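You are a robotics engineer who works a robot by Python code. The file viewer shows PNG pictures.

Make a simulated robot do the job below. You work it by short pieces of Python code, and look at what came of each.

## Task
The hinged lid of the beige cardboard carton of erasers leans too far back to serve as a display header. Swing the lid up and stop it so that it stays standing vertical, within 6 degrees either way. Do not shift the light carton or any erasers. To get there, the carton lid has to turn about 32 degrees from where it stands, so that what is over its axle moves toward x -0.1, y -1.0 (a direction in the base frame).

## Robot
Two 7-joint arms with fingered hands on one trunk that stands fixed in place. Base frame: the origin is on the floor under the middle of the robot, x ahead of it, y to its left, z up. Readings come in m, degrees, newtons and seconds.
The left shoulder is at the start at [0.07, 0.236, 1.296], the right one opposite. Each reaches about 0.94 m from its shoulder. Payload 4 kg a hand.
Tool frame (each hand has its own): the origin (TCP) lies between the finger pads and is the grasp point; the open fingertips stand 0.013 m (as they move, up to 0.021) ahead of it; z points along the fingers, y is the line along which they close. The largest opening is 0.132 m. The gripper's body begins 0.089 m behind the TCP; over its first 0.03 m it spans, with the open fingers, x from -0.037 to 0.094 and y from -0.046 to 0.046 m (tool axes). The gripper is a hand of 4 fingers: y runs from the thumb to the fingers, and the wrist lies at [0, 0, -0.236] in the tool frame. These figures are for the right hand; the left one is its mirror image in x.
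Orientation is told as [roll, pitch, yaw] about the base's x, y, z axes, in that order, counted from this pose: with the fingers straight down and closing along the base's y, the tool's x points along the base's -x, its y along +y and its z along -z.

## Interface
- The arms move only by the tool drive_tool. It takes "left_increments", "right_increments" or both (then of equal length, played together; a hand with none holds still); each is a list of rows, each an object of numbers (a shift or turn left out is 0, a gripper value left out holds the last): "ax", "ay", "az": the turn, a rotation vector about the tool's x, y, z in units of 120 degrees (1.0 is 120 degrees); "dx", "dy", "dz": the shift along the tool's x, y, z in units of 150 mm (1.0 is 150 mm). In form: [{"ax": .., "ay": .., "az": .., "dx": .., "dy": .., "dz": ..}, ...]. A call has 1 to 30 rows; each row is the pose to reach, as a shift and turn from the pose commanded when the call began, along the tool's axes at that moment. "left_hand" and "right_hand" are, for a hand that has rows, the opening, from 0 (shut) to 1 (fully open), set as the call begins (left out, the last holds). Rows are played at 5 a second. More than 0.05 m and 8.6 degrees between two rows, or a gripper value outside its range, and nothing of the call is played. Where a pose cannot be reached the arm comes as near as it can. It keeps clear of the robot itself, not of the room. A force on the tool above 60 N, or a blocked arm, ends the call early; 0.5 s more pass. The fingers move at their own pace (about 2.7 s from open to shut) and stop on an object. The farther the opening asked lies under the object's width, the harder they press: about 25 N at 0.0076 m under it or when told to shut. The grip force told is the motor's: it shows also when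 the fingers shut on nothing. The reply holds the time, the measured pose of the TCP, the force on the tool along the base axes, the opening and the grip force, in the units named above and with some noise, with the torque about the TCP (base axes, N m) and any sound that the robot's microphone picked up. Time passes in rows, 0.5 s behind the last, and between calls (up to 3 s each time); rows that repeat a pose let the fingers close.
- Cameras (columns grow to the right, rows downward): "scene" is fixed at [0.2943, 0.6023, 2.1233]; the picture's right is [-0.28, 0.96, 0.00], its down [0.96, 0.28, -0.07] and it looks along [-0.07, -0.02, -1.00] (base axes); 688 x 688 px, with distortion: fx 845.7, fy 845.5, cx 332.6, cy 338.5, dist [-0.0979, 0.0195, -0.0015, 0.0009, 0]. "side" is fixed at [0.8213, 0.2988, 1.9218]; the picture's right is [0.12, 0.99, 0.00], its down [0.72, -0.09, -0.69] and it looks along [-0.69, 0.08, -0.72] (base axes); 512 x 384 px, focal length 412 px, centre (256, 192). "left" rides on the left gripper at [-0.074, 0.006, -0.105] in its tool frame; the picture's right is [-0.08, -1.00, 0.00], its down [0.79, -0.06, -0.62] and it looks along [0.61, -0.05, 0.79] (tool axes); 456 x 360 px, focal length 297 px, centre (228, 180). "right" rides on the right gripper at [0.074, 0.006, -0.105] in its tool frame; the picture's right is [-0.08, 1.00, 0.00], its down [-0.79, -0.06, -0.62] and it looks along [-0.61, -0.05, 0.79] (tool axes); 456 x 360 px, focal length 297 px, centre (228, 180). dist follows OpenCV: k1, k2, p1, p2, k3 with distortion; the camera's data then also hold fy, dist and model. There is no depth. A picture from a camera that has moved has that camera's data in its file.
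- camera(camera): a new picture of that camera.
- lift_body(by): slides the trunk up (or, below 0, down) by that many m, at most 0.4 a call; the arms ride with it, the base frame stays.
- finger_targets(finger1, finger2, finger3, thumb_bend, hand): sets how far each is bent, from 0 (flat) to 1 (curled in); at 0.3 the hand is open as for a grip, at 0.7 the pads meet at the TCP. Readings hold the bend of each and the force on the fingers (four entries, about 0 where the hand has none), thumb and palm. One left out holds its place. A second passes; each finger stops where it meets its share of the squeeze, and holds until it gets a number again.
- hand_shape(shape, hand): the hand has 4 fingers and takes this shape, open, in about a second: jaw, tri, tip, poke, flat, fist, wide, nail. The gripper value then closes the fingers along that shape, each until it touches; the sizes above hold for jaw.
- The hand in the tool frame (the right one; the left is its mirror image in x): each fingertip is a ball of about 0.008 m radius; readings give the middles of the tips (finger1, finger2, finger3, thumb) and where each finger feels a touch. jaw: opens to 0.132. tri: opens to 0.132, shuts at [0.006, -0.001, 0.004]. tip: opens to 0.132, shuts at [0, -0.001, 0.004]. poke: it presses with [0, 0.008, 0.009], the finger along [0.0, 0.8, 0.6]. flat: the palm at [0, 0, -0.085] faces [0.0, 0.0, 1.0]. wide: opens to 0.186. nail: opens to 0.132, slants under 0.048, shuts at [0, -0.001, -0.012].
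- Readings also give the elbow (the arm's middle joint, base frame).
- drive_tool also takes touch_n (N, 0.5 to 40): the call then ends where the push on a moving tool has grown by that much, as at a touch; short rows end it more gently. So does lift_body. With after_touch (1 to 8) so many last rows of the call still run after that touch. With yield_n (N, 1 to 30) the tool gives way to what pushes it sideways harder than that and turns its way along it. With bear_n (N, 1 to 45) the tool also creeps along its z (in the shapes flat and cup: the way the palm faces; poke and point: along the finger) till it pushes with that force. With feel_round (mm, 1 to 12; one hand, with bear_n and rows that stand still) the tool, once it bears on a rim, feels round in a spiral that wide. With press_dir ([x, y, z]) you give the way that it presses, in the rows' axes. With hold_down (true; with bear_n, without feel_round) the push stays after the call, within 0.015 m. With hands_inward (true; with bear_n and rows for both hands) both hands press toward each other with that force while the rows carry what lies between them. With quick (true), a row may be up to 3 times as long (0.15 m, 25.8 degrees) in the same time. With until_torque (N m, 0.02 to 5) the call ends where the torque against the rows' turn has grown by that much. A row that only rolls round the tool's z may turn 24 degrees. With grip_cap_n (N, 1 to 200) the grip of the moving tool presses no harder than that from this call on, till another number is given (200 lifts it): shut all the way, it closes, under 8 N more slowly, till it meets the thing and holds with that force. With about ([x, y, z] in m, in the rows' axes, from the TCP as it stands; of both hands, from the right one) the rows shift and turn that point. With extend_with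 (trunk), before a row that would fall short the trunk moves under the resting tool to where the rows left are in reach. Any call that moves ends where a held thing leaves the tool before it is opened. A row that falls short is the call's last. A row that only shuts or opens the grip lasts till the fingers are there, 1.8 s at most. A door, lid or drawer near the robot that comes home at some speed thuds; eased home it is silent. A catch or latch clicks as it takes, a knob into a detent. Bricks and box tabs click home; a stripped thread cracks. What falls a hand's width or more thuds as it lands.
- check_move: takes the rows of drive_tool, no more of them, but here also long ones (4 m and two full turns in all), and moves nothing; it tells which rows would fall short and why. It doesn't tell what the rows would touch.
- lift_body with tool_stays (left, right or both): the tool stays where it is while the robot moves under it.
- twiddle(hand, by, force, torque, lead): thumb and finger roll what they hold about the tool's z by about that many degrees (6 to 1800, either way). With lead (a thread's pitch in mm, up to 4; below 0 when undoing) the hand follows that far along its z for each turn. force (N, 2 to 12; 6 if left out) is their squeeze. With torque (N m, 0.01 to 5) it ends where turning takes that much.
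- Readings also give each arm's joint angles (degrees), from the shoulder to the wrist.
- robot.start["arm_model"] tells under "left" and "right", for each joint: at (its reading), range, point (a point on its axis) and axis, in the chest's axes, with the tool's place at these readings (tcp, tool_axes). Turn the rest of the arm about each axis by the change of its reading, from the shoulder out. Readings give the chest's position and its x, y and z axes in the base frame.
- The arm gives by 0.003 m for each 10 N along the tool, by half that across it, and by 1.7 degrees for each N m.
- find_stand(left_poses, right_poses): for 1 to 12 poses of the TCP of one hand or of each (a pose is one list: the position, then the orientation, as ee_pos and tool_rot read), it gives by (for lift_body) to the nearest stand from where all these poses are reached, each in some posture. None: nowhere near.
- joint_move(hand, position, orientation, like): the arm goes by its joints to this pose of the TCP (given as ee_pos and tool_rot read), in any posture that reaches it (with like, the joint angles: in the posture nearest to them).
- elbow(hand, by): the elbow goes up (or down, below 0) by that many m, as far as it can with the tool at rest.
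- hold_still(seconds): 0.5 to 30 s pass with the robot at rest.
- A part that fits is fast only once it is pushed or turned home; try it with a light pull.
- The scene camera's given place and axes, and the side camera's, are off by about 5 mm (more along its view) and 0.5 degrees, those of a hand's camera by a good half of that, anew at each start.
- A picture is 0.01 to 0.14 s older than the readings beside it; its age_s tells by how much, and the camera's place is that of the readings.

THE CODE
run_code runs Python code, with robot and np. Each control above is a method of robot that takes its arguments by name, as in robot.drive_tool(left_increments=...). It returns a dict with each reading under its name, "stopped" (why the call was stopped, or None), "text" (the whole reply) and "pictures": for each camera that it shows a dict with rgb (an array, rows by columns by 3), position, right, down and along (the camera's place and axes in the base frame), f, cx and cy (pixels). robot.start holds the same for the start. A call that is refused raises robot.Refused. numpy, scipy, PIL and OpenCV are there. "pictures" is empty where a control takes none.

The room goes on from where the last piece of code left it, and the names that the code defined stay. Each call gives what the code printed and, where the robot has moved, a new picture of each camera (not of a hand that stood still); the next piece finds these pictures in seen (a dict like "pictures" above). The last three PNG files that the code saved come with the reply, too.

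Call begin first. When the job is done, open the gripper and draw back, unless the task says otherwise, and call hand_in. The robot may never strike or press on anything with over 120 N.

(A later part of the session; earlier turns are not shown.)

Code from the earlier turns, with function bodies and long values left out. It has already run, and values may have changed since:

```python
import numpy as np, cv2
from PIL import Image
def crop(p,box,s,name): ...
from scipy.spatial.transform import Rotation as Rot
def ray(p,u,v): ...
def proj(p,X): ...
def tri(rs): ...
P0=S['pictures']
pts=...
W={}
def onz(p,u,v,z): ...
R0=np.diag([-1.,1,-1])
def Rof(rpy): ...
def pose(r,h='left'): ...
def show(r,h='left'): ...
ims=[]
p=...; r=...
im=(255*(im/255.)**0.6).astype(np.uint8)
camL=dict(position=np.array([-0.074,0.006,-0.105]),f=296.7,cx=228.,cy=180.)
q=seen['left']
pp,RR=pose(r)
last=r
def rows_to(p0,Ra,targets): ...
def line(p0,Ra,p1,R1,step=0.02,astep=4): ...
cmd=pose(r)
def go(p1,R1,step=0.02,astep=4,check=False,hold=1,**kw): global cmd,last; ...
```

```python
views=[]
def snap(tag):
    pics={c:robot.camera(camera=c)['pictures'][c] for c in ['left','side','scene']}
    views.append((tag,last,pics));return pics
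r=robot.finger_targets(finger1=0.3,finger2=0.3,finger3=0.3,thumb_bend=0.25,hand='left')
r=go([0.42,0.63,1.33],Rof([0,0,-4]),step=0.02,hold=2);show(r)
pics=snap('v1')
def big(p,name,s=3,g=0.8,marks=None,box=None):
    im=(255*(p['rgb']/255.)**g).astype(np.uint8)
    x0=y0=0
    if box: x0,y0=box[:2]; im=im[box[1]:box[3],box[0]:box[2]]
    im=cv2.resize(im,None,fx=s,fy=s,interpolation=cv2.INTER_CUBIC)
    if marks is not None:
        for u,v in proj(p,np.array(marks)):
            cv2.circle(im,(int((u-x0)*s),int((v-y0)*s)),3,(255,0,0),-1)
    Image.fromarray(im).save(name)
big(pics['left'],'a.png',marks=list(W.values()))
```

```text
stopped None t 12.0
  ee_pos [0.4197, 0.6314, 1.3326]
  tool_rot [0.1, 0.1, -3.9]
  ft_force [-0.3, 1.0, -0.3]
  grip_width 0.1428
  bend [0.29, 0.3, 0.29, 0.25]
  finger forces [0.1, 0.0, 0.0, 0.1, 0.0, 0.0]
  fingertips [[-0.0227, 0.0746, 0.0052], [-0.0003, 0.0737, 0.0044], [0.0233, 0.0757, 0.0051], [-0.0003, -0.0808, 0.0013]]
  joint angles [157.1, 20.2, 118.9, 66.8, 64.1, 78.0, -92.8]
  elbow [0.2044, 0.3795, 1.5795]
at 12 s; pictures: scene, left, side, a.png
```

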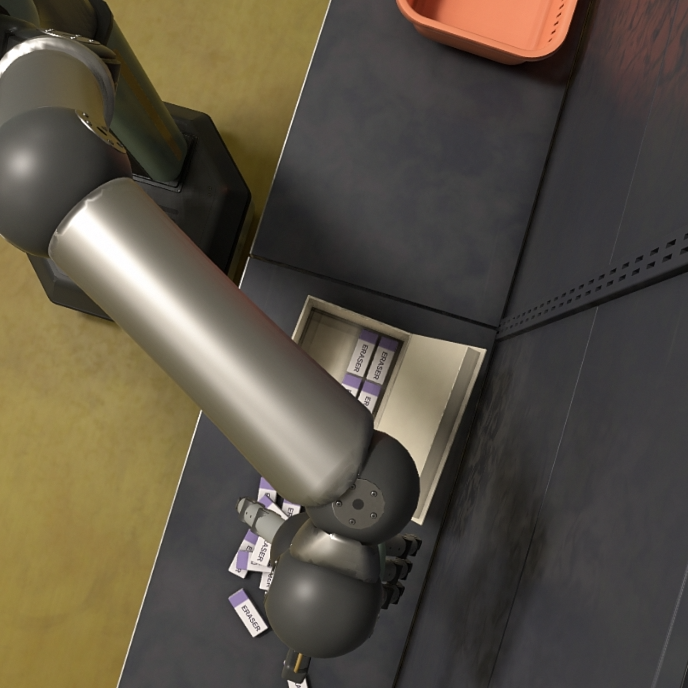

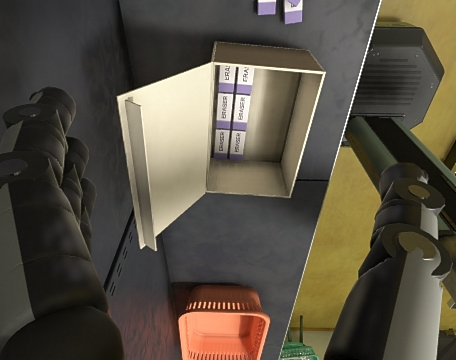

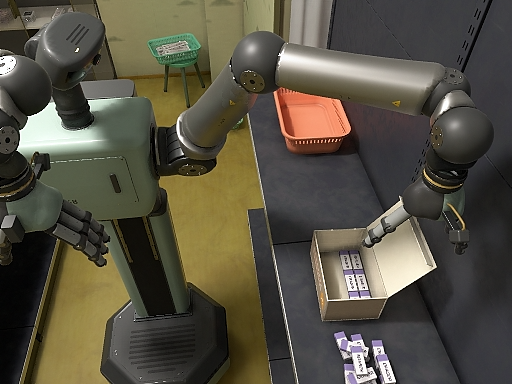

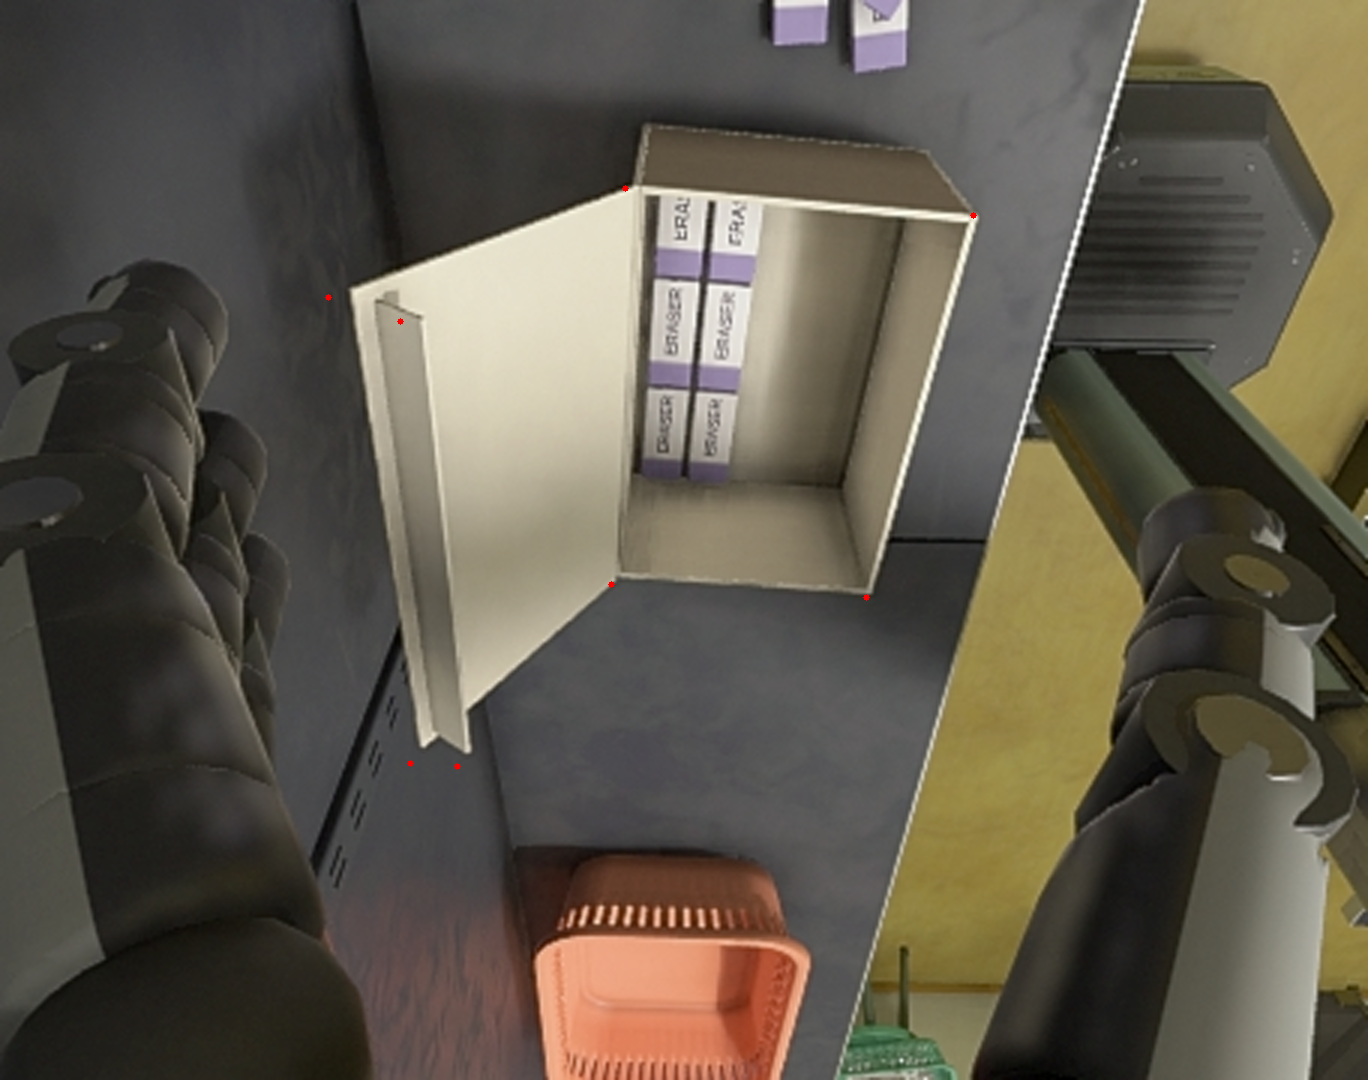

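```python
r=go([0.42,0.57,1.27],Rof([15,0,-25]),step=0.015,hold=3);show(r)
pics=snap('v2');big(pics['left'],'a.png',marks=list(W.values()))
r=go([0.42,0.665,1.275],Rof([0,0,10]),step=0.015,hold=3);show(r)
pics=snap('v3');big(pics['left'],'b.png',marks=list(W.values()))
```

```text
stopped None t 14.2
  ee_pos [0.4205, 0.5718, 1.2714]
  tool_rot [14.9, 0.0, -25.0]
  ft_force [0.7, -0.4, -0.2]
  grip_width 0.1428
  bend [0.29, 0.3, 0.29, 0.25]
  finger forces [0.1, 0.0, 0.0, 0.0, 0.1, 0.0]
  fingertips [[-0.0227, 0.0746, 0.0052], [-0.0003, 0.0737, 0.0044], [0.0233, 0.0757, 0.0051], [-0.0003, -0.0808, 0.0013]]
  joint angles [137.9, -9.6, 94.7, 101.3, 66.4, 38.6, -129.2]
  elbow [0.3052, 0.2077, 1.5512]
stopped None t 17.0
  ee_pos [0.4203, 0.6674, 1.2779]
  tool_rot [0.0, -0.2, 9.9]
  ft_force [-0.3, -0.1, -0.1]
  grip_width 0.1428
  bend [0.29, 0.3, 0.29, 0.25]
  finger forces [0.1, 0.1, 0.1, 0.0, 0.1, 0.0]
  fingertips [[-0.0227, 0.0746, 0.0052], [-0.0003, 0.0737, 0.0044], [0.0233, 0.0757, 0.0051], [-0.0003, -0.0808, 0.0013]]
  joint angles [150.2, 23.0, 114.0, 66.5, 64.1, 69.1, -84.2]
  elbow [0.2355, 0.3979, 1.5562]
at 17 s; pictures: scene, left, side, a.png, b.png
```

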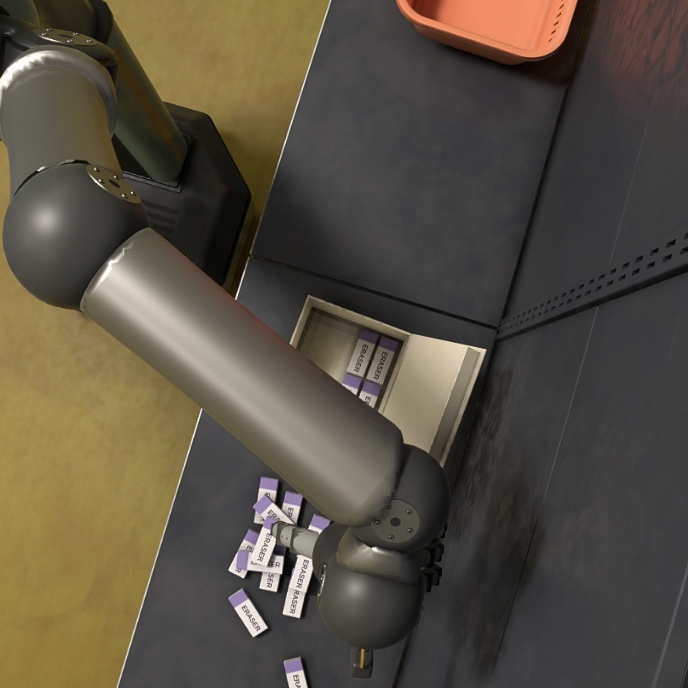

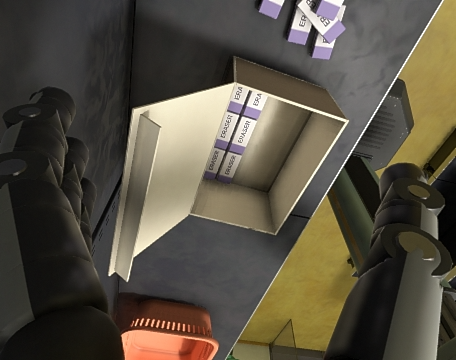

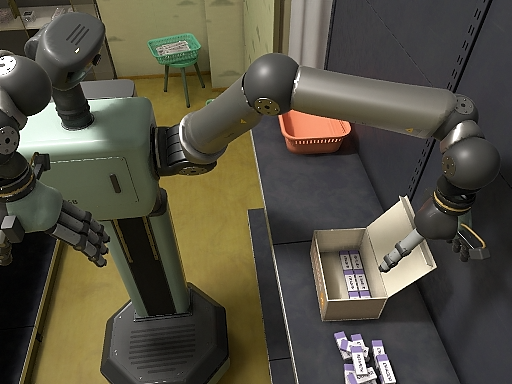

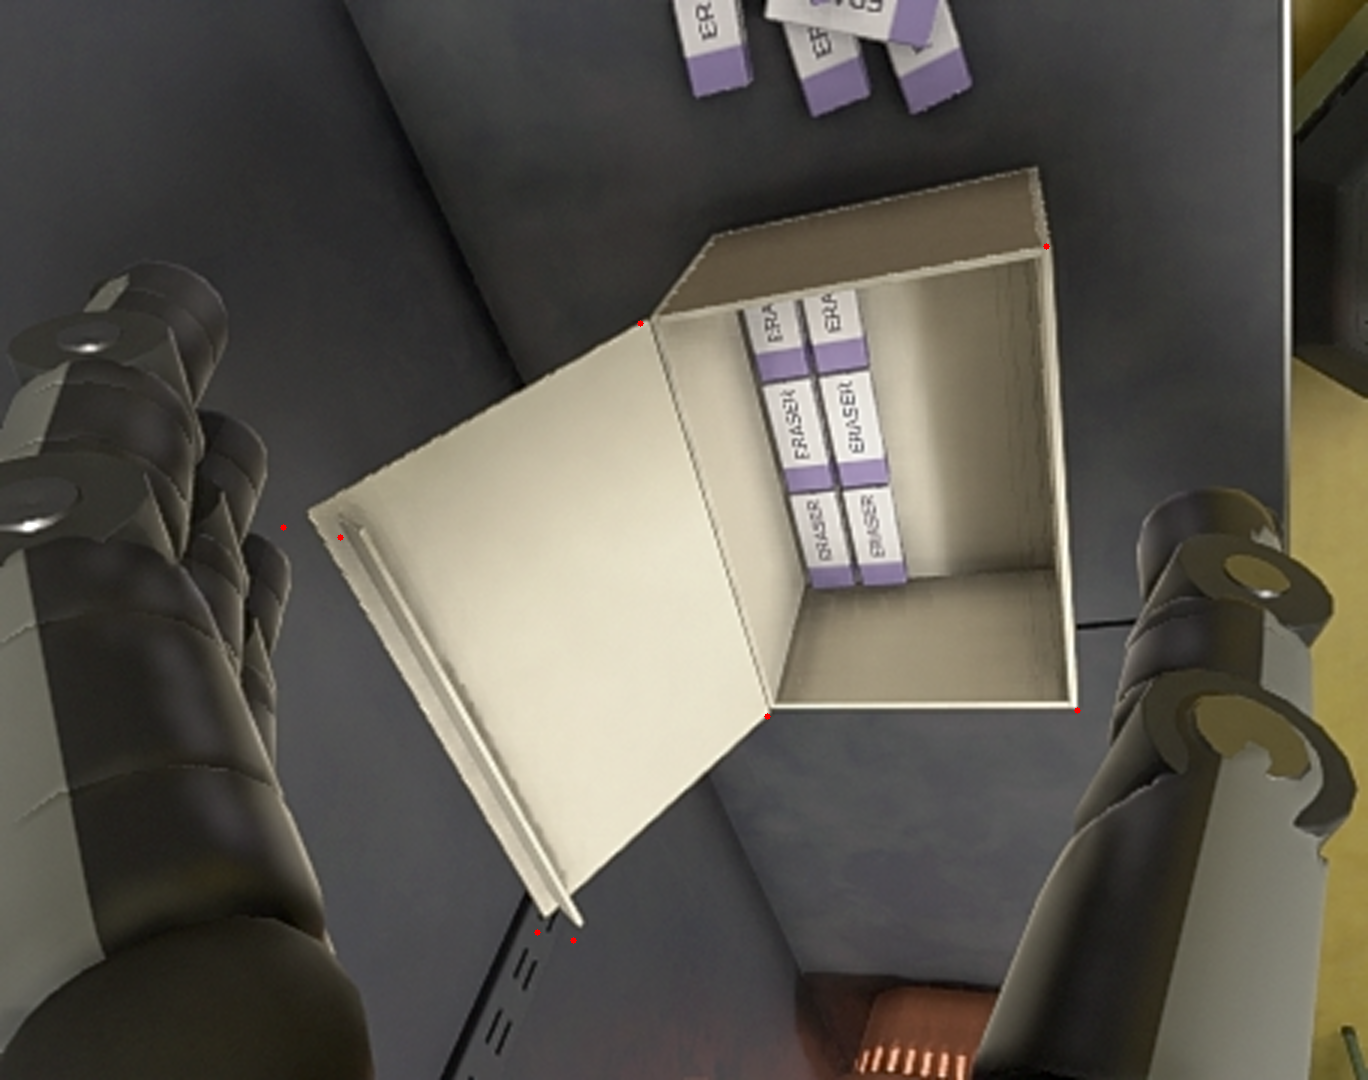

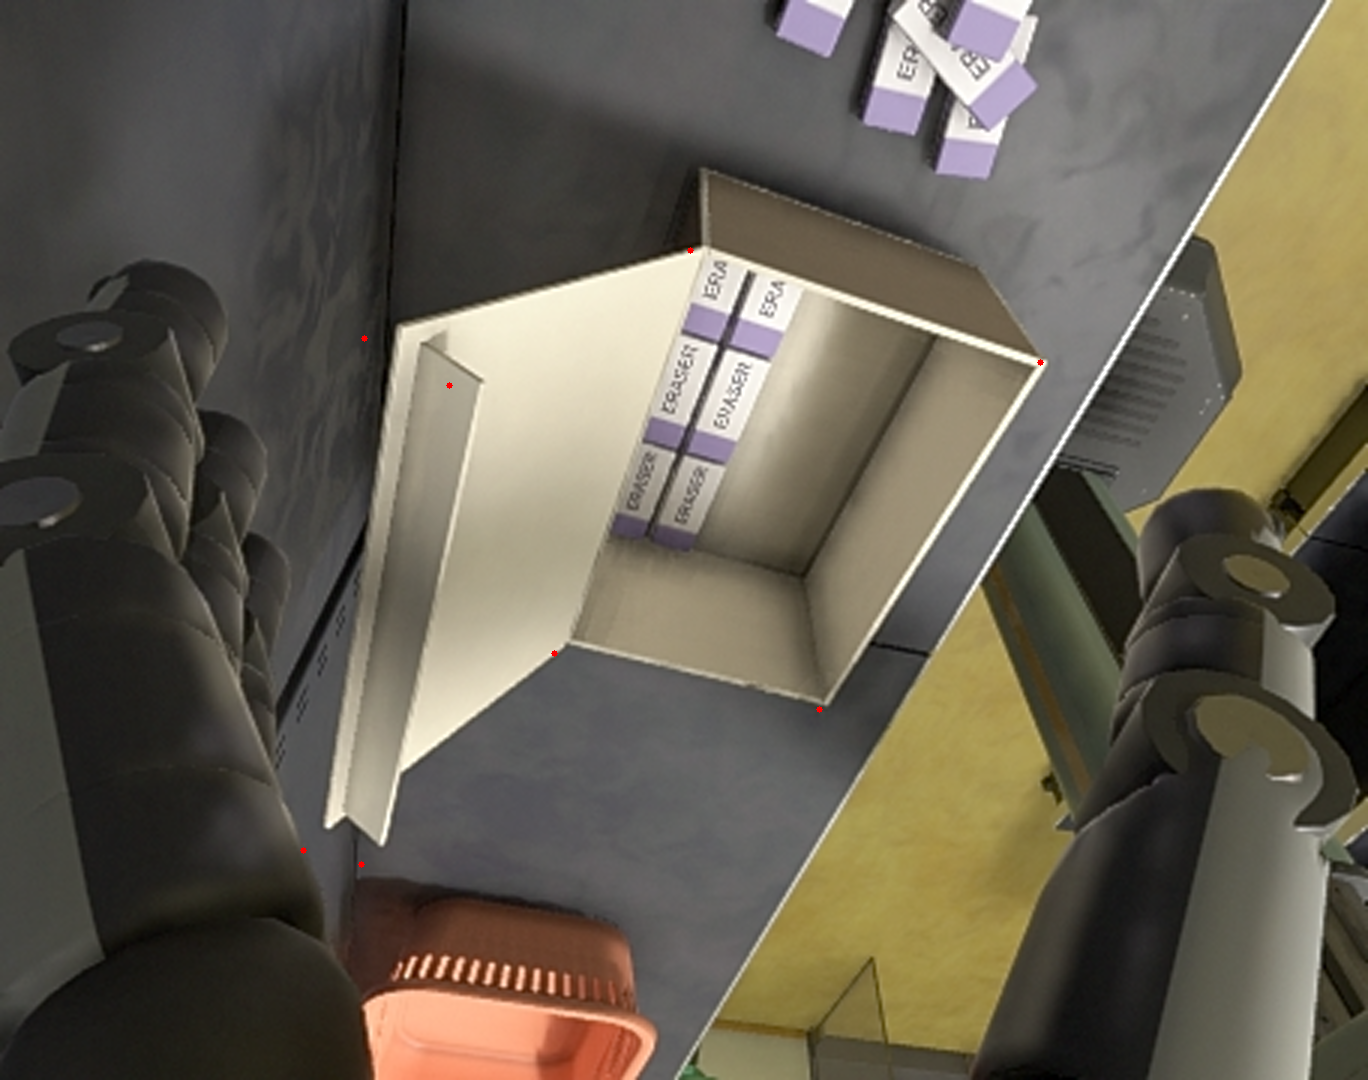

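```python
from scipy.optimize import least_squares
obsH={'v1':dict(A=(872,594),B=(975,215),C=(617,576),D=(636,185),E=(421,747),F=(351,289),Bb=(928,151),Db=(645,124)),
'v2':dict(A=(1077,709),B=(1047,245),C=(771,709),D=(652,319),E=(545,918),F=(308,512),Bb=(1036,167),Db=(713,235)),
'v3':dict(A=(826,706),B=(1046,362),C=(570,642),D=(705,246),E=(326,828),F=(398,325),Bb=(977,266),Db=(701,168))}
VD={t:p for t,_,p in views}
obs=[]
for t,o in obsH.items():
    for k,uv in o.items(): obs.append(('left',VD[t]['left'],k,np.array(uv)/3))
for k,(a,b) in pts.items():
    if k in 'GH': continue
    obs.append(('scene',P0['scene'],k,np.array([230+a[0]/4,270+a[1]/4])))
    obs.append(('side',P0['side'],k,np.array([290+b[0]/7,180+b[1]/7])))
obs+= [('side',P0['side'],'Bb',np.array([290+226/7,180+990/7])),('side',P0['side'],'Db',np.array([290+622/7,180+968/7]))]
def model(m,ang=None):
    c=m[:3];yaw,w,dp,h,L,a=m[3:9]
    if ang is not None:a=ang
    ex=np.array([np.cos(np.radians(yaw)),np.sin(np.radians(yaw)),0]);ez=np.array([0,0,1.]);ey=np.cross(ez,ex)
    u=np.sin(np.radians(a))*ey+np.cos(np.radians(a))*ez
    M=dict(C=c-ex*w/2,D=c+ex*w/2)
    M['A']=M['C']-ey*dp;M['B']=M['D']-ey*dp;M['E']=M['C']+u*L;M['F']=M['D']+u*L;M['Bb']=M['B']-ez*h;M['Db']=M['D']-ez*h
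    return M
def corr(p,e):
    B=np.c_[p['right'],p['down'],p['along']];q=dict(p)
    q['position']=p['position']+B@e[:3];B2=B@Rot.from_rotvec(e[3:]).as_matrix()
    q['right'],q['down'],q['along']=B2.T;return q
ci={'left':0,'scene':1,'side':2}
def res(x):
    M=model(x[:9]);E=x[9:].reshape(3,6);o=[]
    for c,p,k,uv in obs:o+=list((proj(corr(p,E[ci[c]]),M[k])[0]-uv)/0.7)
    o+=list(E[0,:3]/0.003)+list(E[0,3:]/0.005)+list(E[1:,:3].ravel()/0.005)+list(E[1:,3:].ravel()/0.009)
    return np.array(o)
x0=np.r_[0.288,0.66,1.083,-4,0.202,0.136,0.1,0.14,32,np.zeros(18)]
s=least_squares(res,x0,x_scale='jac');X=s.x
print(X[:9]);EC=X[9:].reshape(3,6);print(EC);print('rms',np.sqrt(np.mean(s.fun**2)),np.sqrt(np.diag(np.linalg.inv(s.jac.T@s.jac)))[:9])
M0=model(X[:9]);print(M0)
zs=M0['Bb'][2]
for t,l in {'v1':[(357,0),(398,250),(487,720)],'v2':[(345,0),(523,380),(712,780)],'v3':[(405,0),(392,300)]}.items():
    for uv in l: print(t,onz(corr(VD[t]['left'],EC[0]),uv[0]/3,uv[1]/3,zs))
for uv in [(1020,580),(880,1070)]: print('scene',onz(corr(P0['scene'],EC[1]),uv[0]/2,uv[1]/2,zs))
for uv in [(1150,635),(1280,930)]: print('side',onz(corr(P0['side'],EC[2]),uv[0]/3,uv[1]/3,zs))
for k,l in {'G':[(470,752),(582,926),(384,846)],'H':[(423,316),(361,530),(484,380)]}.items():
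    print(k,tri([ray(corr(VD[t]['left'],EC[0]),uv[0]/3,uv[1]/3) for t,uv in zip(['v1','v2','v3'],l)]))
def tips(r):
    p,R=pose(r);return np.array(r['left_fingertips'])@R.T+p
big(corr(VD['v3']['left'],EC[0]),'a.png',g=0.6,marks=list(M0.values())+list(tips(last)))
```

```text
[ 0.2925  0.6618  1.0774 -4.0233  0.2024  0.1365  0.098   0.1407 32.2952]
[[-0.0022 -0.0028 -0.0054  0.005  -0.0016 -0.0042]
 [-0.0019  0.0007  0.0066 -0.0019 -0.0025 -0.0016]
 [ 0.0016  0.0037  0.0017 -0.004   0.0031  0.0051]]
rms 0.6637676674024273 [0.0012 0.0009 0.0027 0.2266 0.0009 0.0007 0.0014 0.0009 0.2962]
{'C': array([0.1916, 0.6689, 1.0774]), 'D': array([0.3934, 0.6547, 1.0774]), 'A': array([0.182 , 0.5326, 1.0774]), 'B': array([0.3838, 0.5184, 1.0774]), 'E': array([0.1968, 0.7438, 1.1964]), 'F': array([0.3987, 0.7296, 1.1964]), 'Bb': array([0.3838, 0.5184, 0.9794]), 'Db': array([0.3934, 0.6547, 0.9794])}
v1 [0.4435 0.7826 0.9794]
v1 [0.3311 0.7852 0.9794]
v1 [-0.0379  0.7844  0.9794]
v2 [0.5344 0.7814 0.9794]
v2 [0.3487 0.7822 0.9794]
v2 [0.0291 0.7825 0.9794]
v3 [0.4248 0.7833 0.9794]
v3 [0.2983 0.7815 0.9794]
scene [0.086  0.7866 0.9794]
scene [0.4294 0.7874 0.9794]
side [0.0636 0.7821 0.9794]
side [0.3877 0.7798 0.9794]
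G (array([0.202 , 0.7213, 1.2027]), [np.float64(0.0006056235660702857), np.float64(0.0008675446447542183), np.float64(0.00036363784761210967)])
H (array([0.3932, 0.7086, 1.2024]), [np.float64(0.0005213837771909322), np.float64(0.000606315992553121), np.float64(0.0003983216674648544)])
at 17 s; pictures: a.png
```

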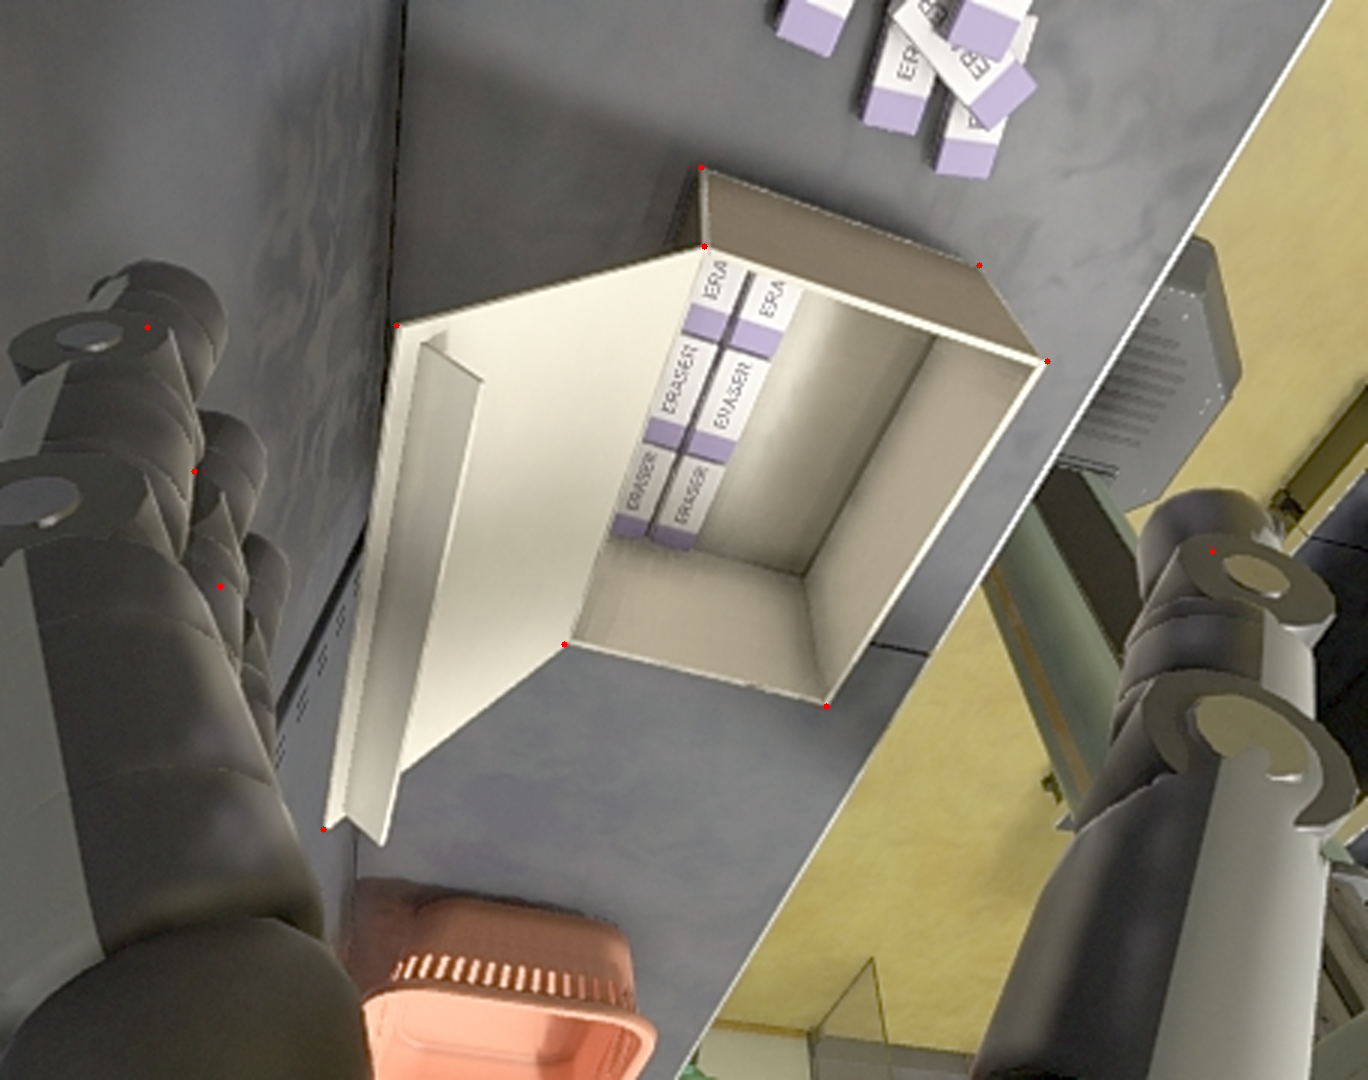

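```python
cl=corr(camL,EC[0])
for b,l in [(0.3,[(88/3,336/3),(35/3,500/3)]),(0.45,[(66,112),(8,167)]),(0.55,[(106,112),(41,162)]),(0.65,[(146,112),(75,156)])]:
    for uv in l:
        o,d=ray(cl,*uv);print(b,o+d*(-0.033-o[0])/d[0])
r=robot.finger_targets(finger1=0.48,finger2=0.48,finger3=0.48,thumb_bend=0.25,hand='left');show(r)
tipL=np.array(r['left_fingertips'])[:3].mean(0);print(tipL)
hc=X[:3].copy();yaw=X[3]
ex=np.array([np.cos(np.radians(yaw)),np.sin(np.radians(yaw)),0]);ez=np.array([0,0,1.]);ey=np.cross(ez,ex)
Rw=Rof([5,0,yaw])
def tcp_for(tip,R=None): return np.array(tip)-(Rw if R is None else R)@tipL
edge=(M0['E']+M0['F'])/2
r=go(tcp_for(edge+ey*0.008+ez*0.045),Rw,step=0.012,hold=3);show(r);print(tips(r))
pics=snap('v4')
big(corr(pics['left'],EC[0]),'a.png',g=0.6,marks=list(M0.values())+list(tips(last)))
big(corr(pics['side'],EC[2]),'b.png',s=6,g=0.6,marks=list(M0.values())+list(tips(last)),box=(300,130,480,330))
```

```text
0.3 [-0.033   0.0699 -0.0183]
0.3 [-0.033   0.0589 -0.0477]
0.45 [-0.033   0.0591 -0.0164]
0.45 [-0.033   0.0597 -0.0479]
0.55 [-0.033   0.0468 -0.0142]
0.55 [-0.033   0.0532 -0.0449]
0.65 [-0.033   0.0338 -0.0119]
0.65 [-0.033   0.0462 -0.0412]
stopped None t 18.2
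  ee_pos [0.4202, 0.6675, 1.2778]
  tool_rot [0.0, -0.2, 9.9]
  ft_force [-0.5, 0.2, -0.2]
  grip_width 0.1235
  bend [0.41, 0.41, 0.41, 0.29]
  finger forces [0.0, 0.0, 0.0, 0.0, 0.0, 0.0]
  fingertips [[-0.0227, 0.0548, 0.0071], [-0.0008, 0.0564, 0.0088], [0.0228, 0.0549, 0.0072], [-0.0003, -0.0808, 0.0013]]
  joint angles [150.2, 23.0, 114.0, 66.5, 64.2, 69.1, -84.2]
  elbow [0.233, 0.3979, 1.5563]
[-0.0002  0.0554  0.0077]
stopped None t 21.1
  ee_pos [0.2931, 0.6899, 1.246]
  tool_rot [5.2, 0.2, -4.0]
  ft_force [-0.5, -0.6, 0.4]
  grip_width 0.1134
  bend [0.48, 0.48, 0.48, 0.24]
  finger forces [0.0, 0.0, 0.0, 0.0, 0.1, 0.0]
  fingertips [[-0.0236, 0.0448, 0.0061], [0.0, 0.0455, 0.0064], [0.0234, 0.0454, 0.0063], [0.0006, -0.0814, 0.0013]]
  joint angles [140.8, 15.5, 86.0, 88.1, 71.2, 46.3, -119.8]
  elbow [0.2745, 0.3583, 1.5499]
[[0.3198 0.7333 1.2439]
 [0.2963 0.7357 1.2438]
 [0.2729 0.7372 1.2439]
 [0.2868 0.6092 1.2373]]
at 21 s; pictures: scene, left, side, a.png, b.png
```

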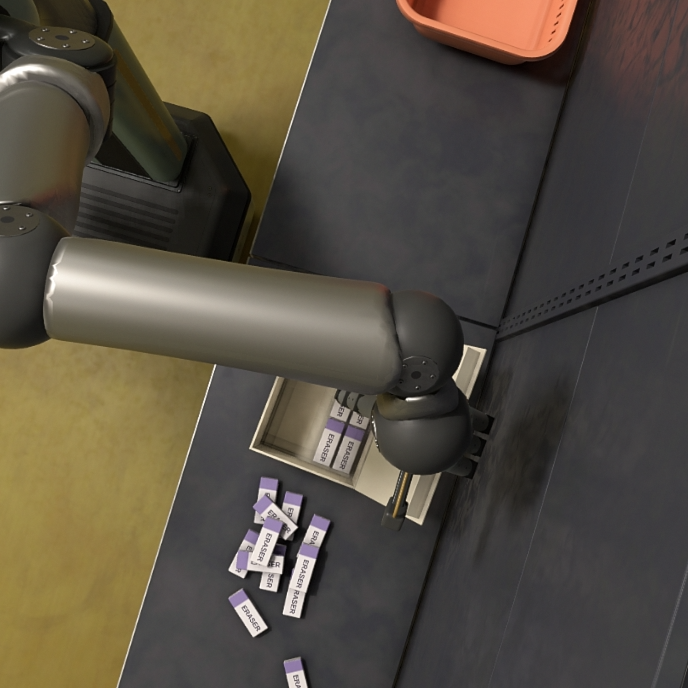

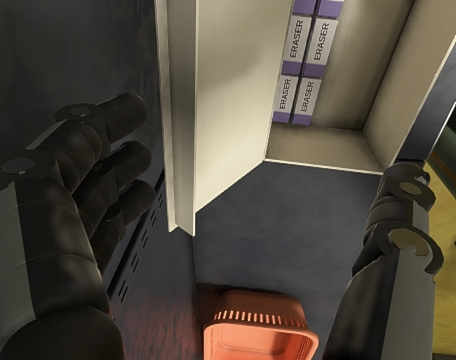

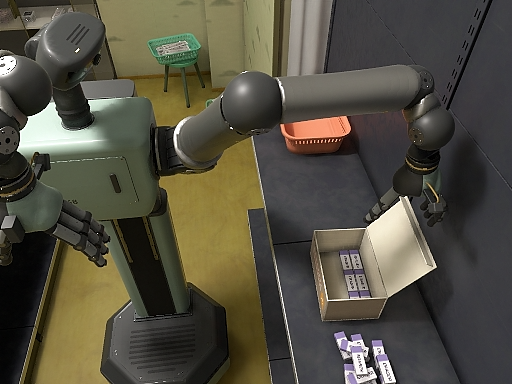

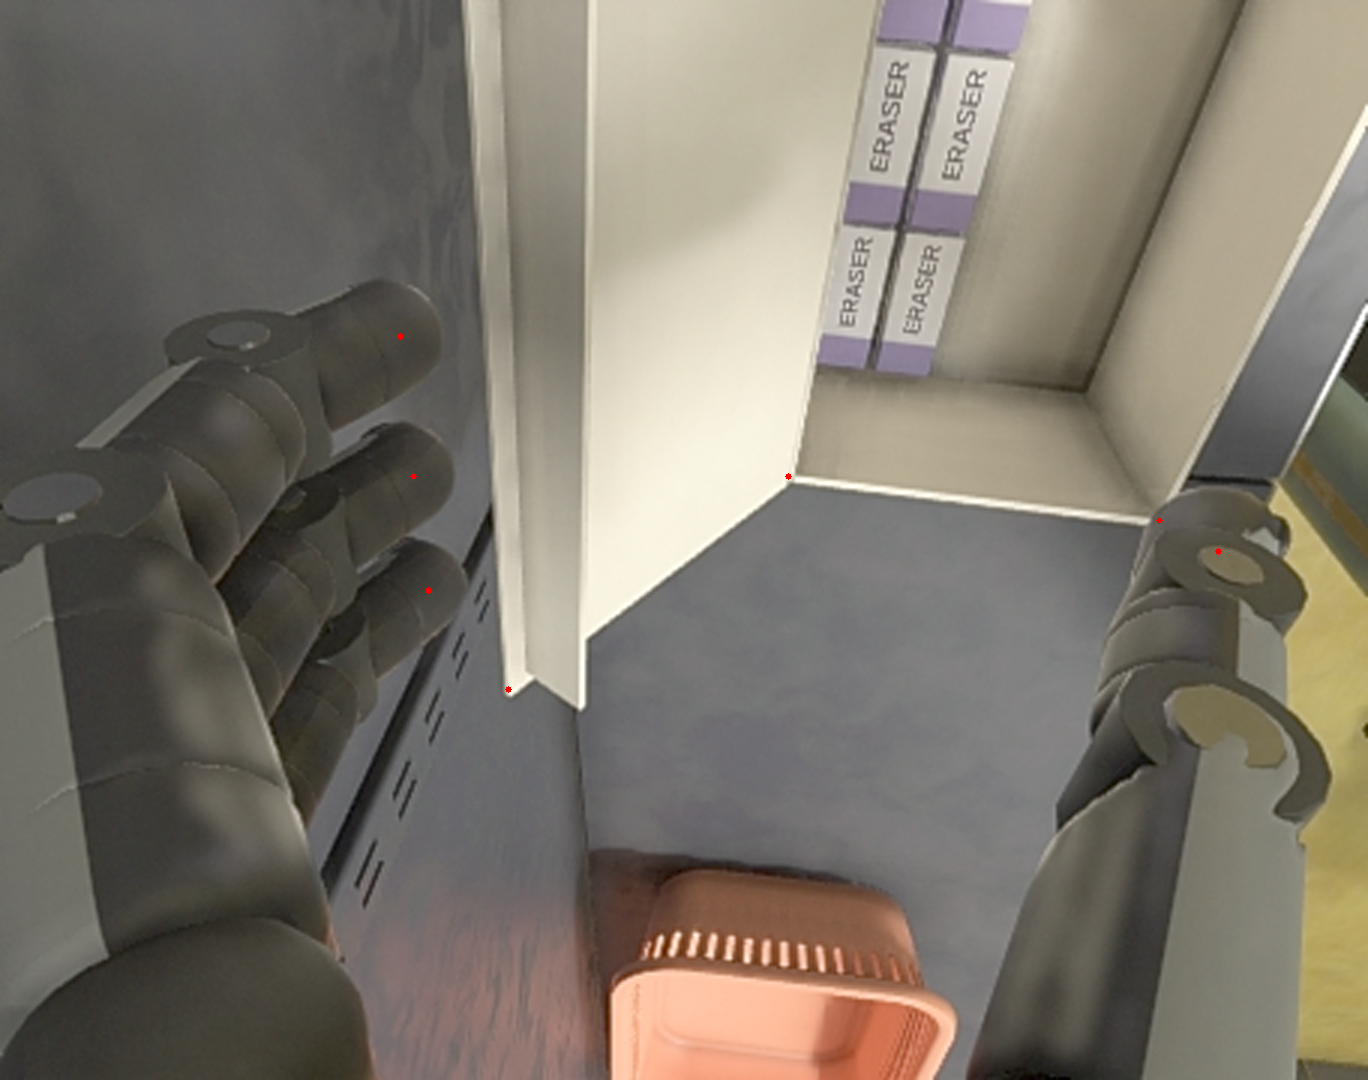

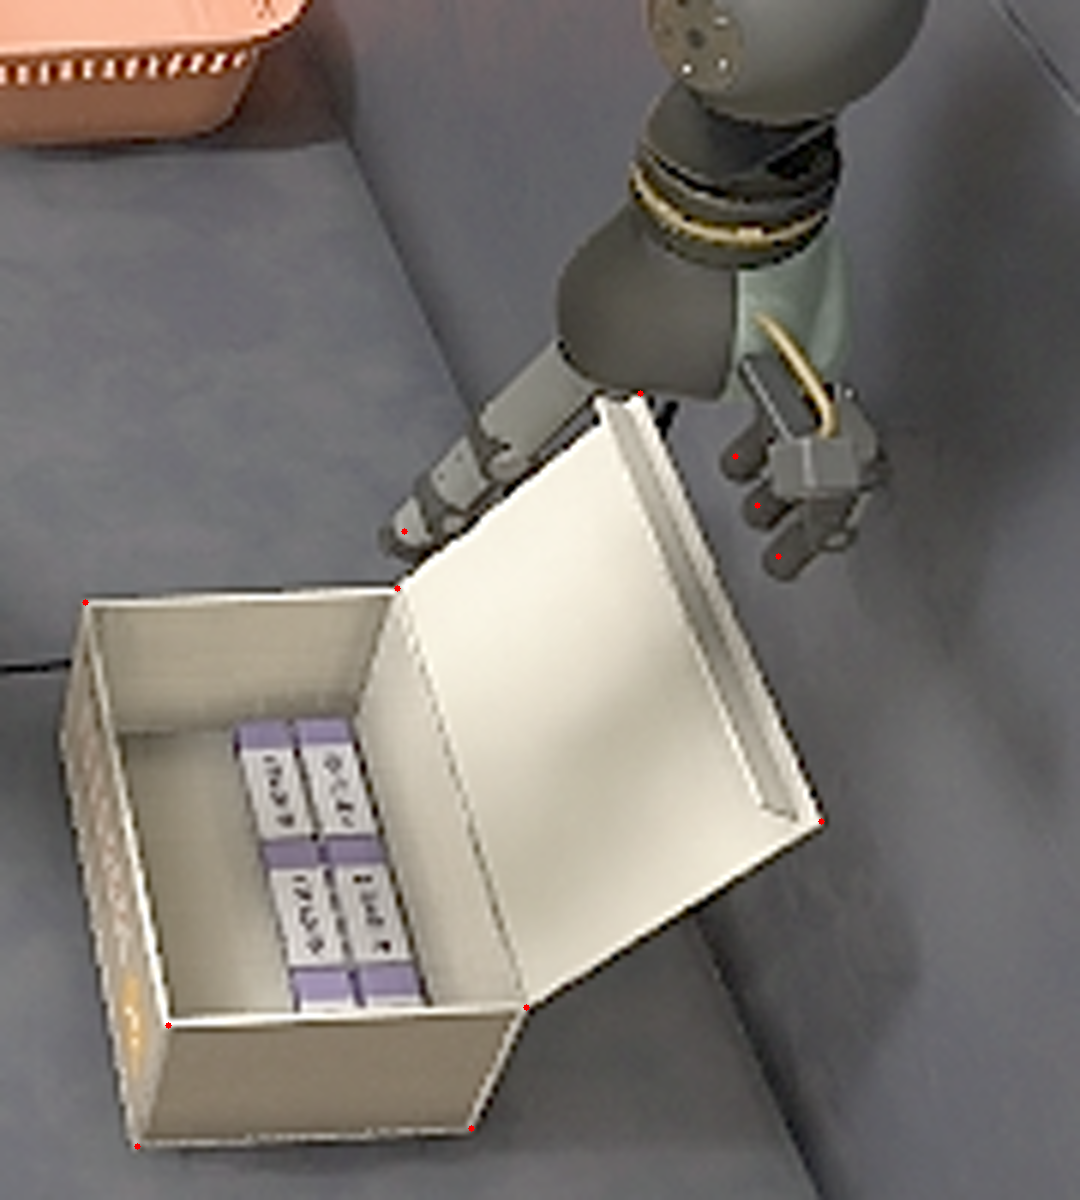

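```python
tipL=np.array(last['left_fingertips'])[:3].mean(0);print(tipL)
off=pose(last)[0]-cmd[0];print('off',off)
r=go(tcp_for(edge+ey*0.0145+ez*0.02)-off,Rw,step=0.005,hold=2,touch_n=4);show(r);print(tips(r))
off=pose(last)[0]-cmd[0];print('off',off)
if r['stopped'] is None:
    r=go(tcp_for(edge+ey*0.0145-ez*0.015)-off,Rw,step=0.003,hold=2,touch_n=3);show(r);print(tips(r))
pics=snap('v5')
big(corr(pics['left'],EC[0]),'a.png',g=0.6,marks=list(M0.values())+list(tips(last)))
big(corr(pics['side'],EC[2]),'b.png',s=6,g=0.6,marks=list(M0.values())+list(tips(last)),box=(300,130,480,330))
```

```text
[-0.0001  0.0452  0.0063]
off [-0.0011  0.0008  0.0018]
stopped None t 23.1
  ee_pos [0.2972, 0.7063, 1.2177]
  tool_rot [5.0, 0.2, -3.9]
  ft_force [-0.4, 1.1, 0.0]
  grip_width 0.1134
  bend [0.48, 0.48, 0.48, 0.25]
  finger forces [0.1, 0.0, 0.1, 0.0, 0.0, 0.0]
  fingertips [[-0.0236, 0.0448, 0.0061], [0.0, 0.0455, 0.0064], [0.0234, 0.0454, 0.0063], [0.0006, -0.0814, 0.0013]]
  joint angles [139.0, 18.3, 88.2, 87.4, 68.2, 43.9, -121.6]
  elbow [0.2801, 0.3717, 1.5387]
[[0.3238 0.7498 1.2154]
 [0.3003 0.7521 1.2153]
 [0.277  0.7536 1.2155]
 [0.2911 0.6256 1.2093]]
off [0.0006 0.0014 0.0008]
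stopped None t 26.1
  ee_pos [0.2957, 0.7049, 1.184]
  tool_rot [5.0, 0.2, -3.9]
  ft_force [0.0, 0.6, 0.4]
  grip_width 0.1134
  bend [0.48, 0.48, 0.48, 0.25]
  finger forces [0.0, 0.0, 0.1, 0.0, 0.0, 0.1]
  fingertips [[-0.0236, 0.0448, 0.0061], [0.0, 0.0455, 0.0064], [0.0234, 0.0454, 0.0063], [0.0006, -0.0814, 0.0013]]
  joint angles [135.0, 18.7, 89.0, 90.7, 66.9, 39.0, -124.1]
  elbow [0.2944, 0.3767, 1.5213]
[[0.3223 0.7484 1.1817]
 [0.2988 0.7507 1.1816]
 [0.2755 0.7522 1.1818]
 [0.2896 0.6242 1.1756]]
at 26 s; pictures: scene, left, side, a.png, b.png
```

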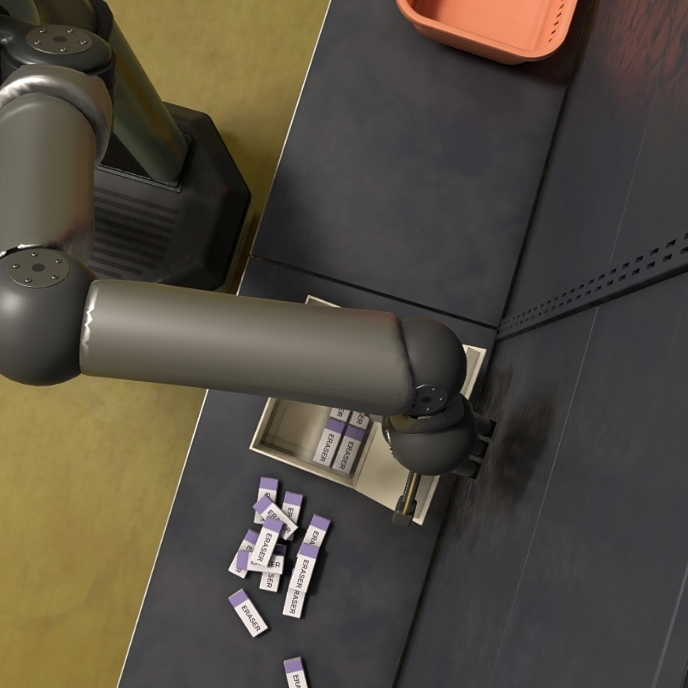

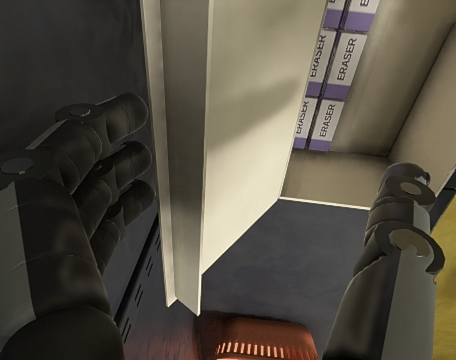

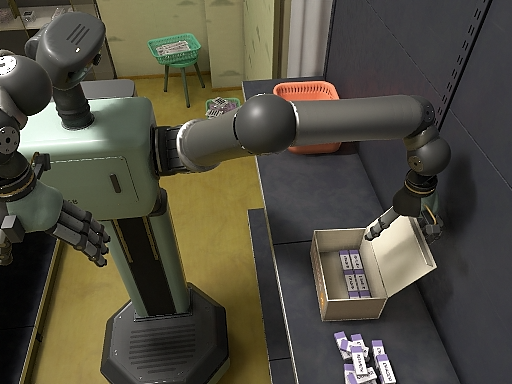

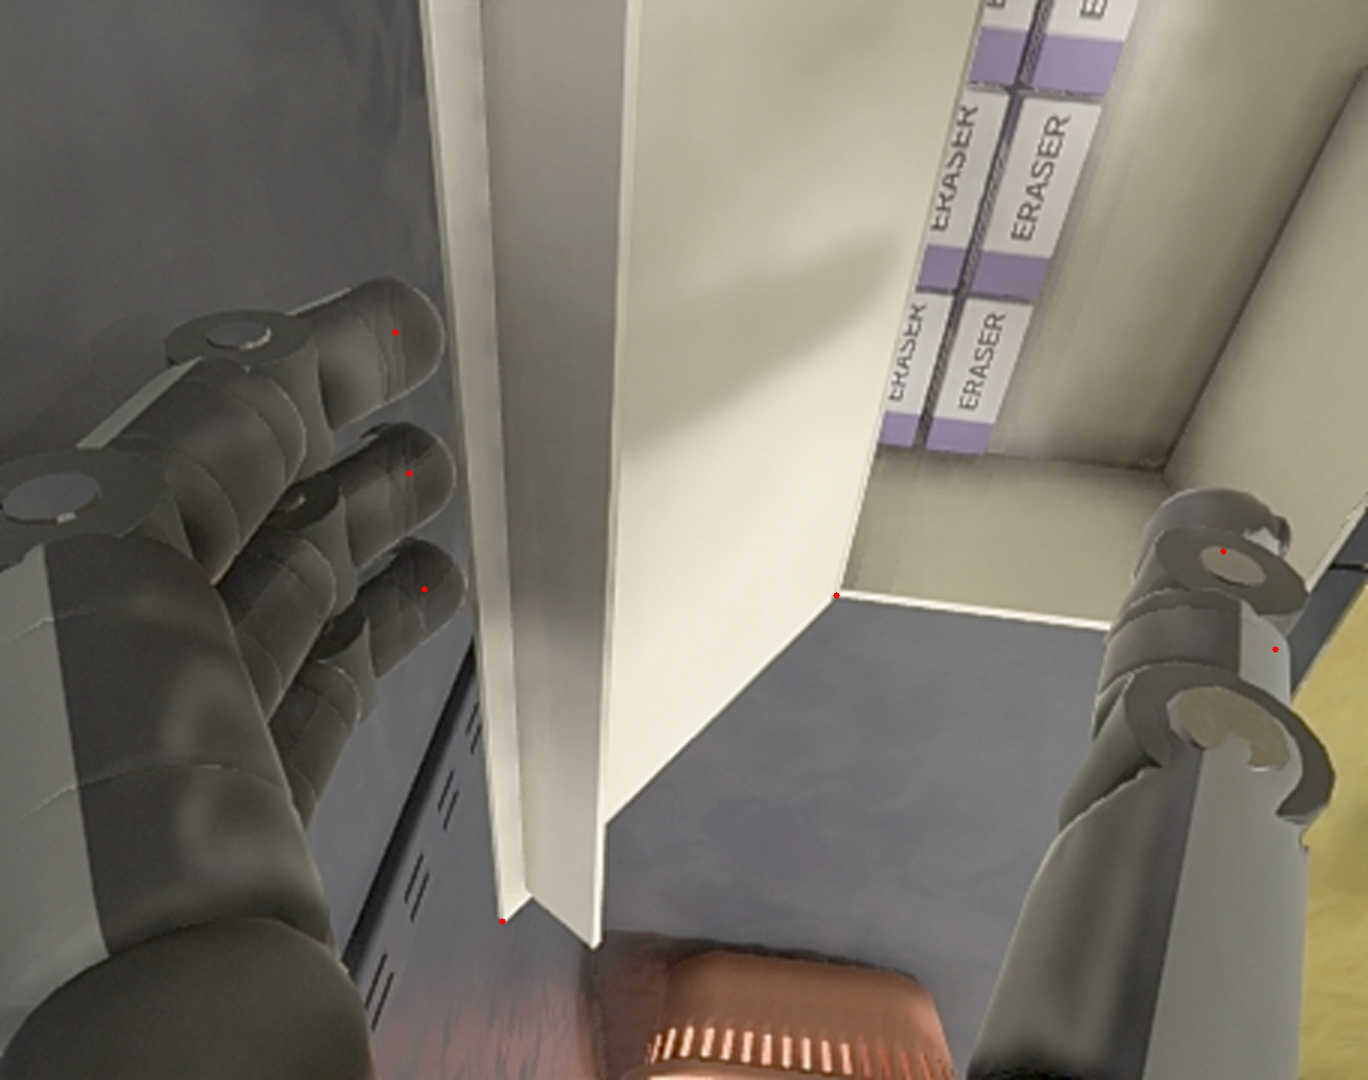

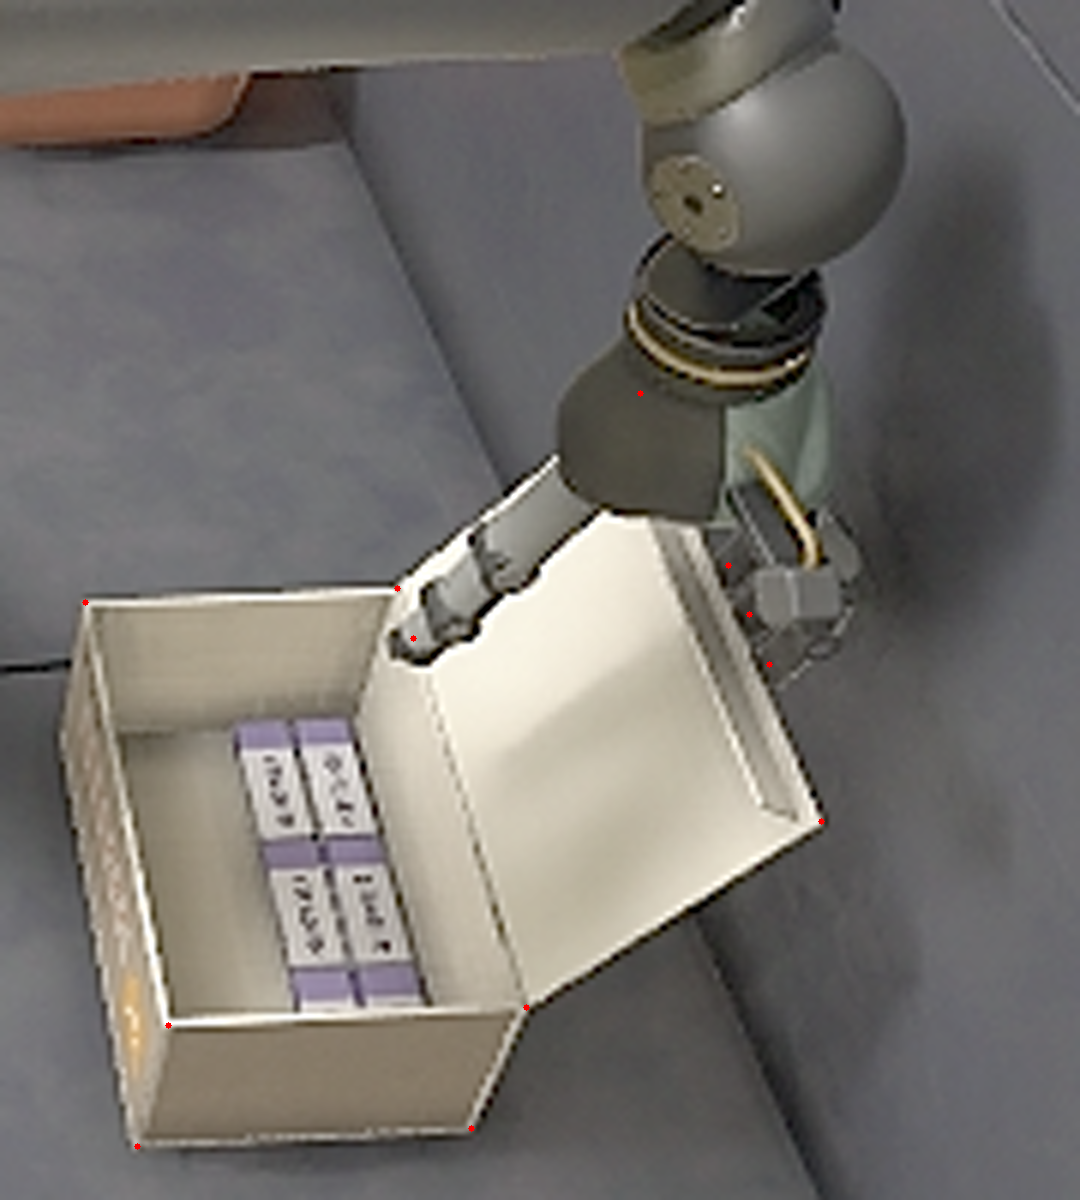

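```python
def arcpt(a,rr=0.129,d=0.010):
    a=np.radians(a);u=np.sin(a)*ey+np.cos(a)*ez;n=np.cos(a)*ey-np.sin(a)*ez
    return hc+u*rr+n*d
def play(P,hold=2,**kw):
    global cmd,last
    T=[(p,Rw) for p in P];T+=[T[-1]]*hold
    r=robot.drive_tool(left_increments=rows_to(*cmd,T),**kw);last=r
    cmd=T[-1] if r['stopped'] is None else pose(r)
    return r
off=pose(last)[0]-cmd[0];print('off',off)
p1=tcp_for(arcpt(32.3))-off
P=[cmd[0]+(p1-cmd[0])*i/7 for i in range(1,8)]+[tcp_for(arcpt(a))-off for a in np.linspace(31.6,22,14)]
r=play(P,touch_n=4);show(r);print(tips(r))
def look(tag,ang):
    pics=snap(tag);M=model(X[:9],ang)
    big(corr(pics['left'],EC[0]),'a.png',g=0.6,marks=list(M.values())+list(tips(last)))
    big(corr(pics['side'],EC[2]),'b.png',s=6,g=0.6,marks=list(M.values()),box=(300,130,480,330))
    big(corr(pics['scene'],EC[1]),'c.png',s=4,g=0.8,marks=list(M.values()),box=(230,270,510,550))
    return pics
pics=look('v6',22)
```

```text
off [0.0008 0.0006 0.0011]
stopped None t 30.9
  ee_pos [0.2929, 0.6745, 1.1945]
  tool_rot [5.0, 0.2, -3.9]
  ft_force [0.5, -0.9, 0.4]
  grip_width 0.1134
  bend [0.48, 0.48, 0.48, 0.25]
  finger forces [0.0, 0.0, 0.0, 0.0, 0.0, 0.1]
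  fingertips [[-0.0236, 0.0448, 0.0061], [0.0, 0.0455, 0.0064], [0.0234, 0.0454, 0.0063], [0.0006, -0.0814, 0.0013]]
  joint angles [134.5, 13.5, 87.0, 96.9, 68.3, 38.5, -125.2]
  elbow [0.3043, 0.3452, 1.5262]
[[0.3195 0.718  1.1922]
 [0.296  0.7203 1.1921]
 [0.2727 0.7218 1.1923]
 [0.2868 0.5938 1.1861]]
at 31 s; pictures: scene, left, side, a.png, b.png, c.png
```

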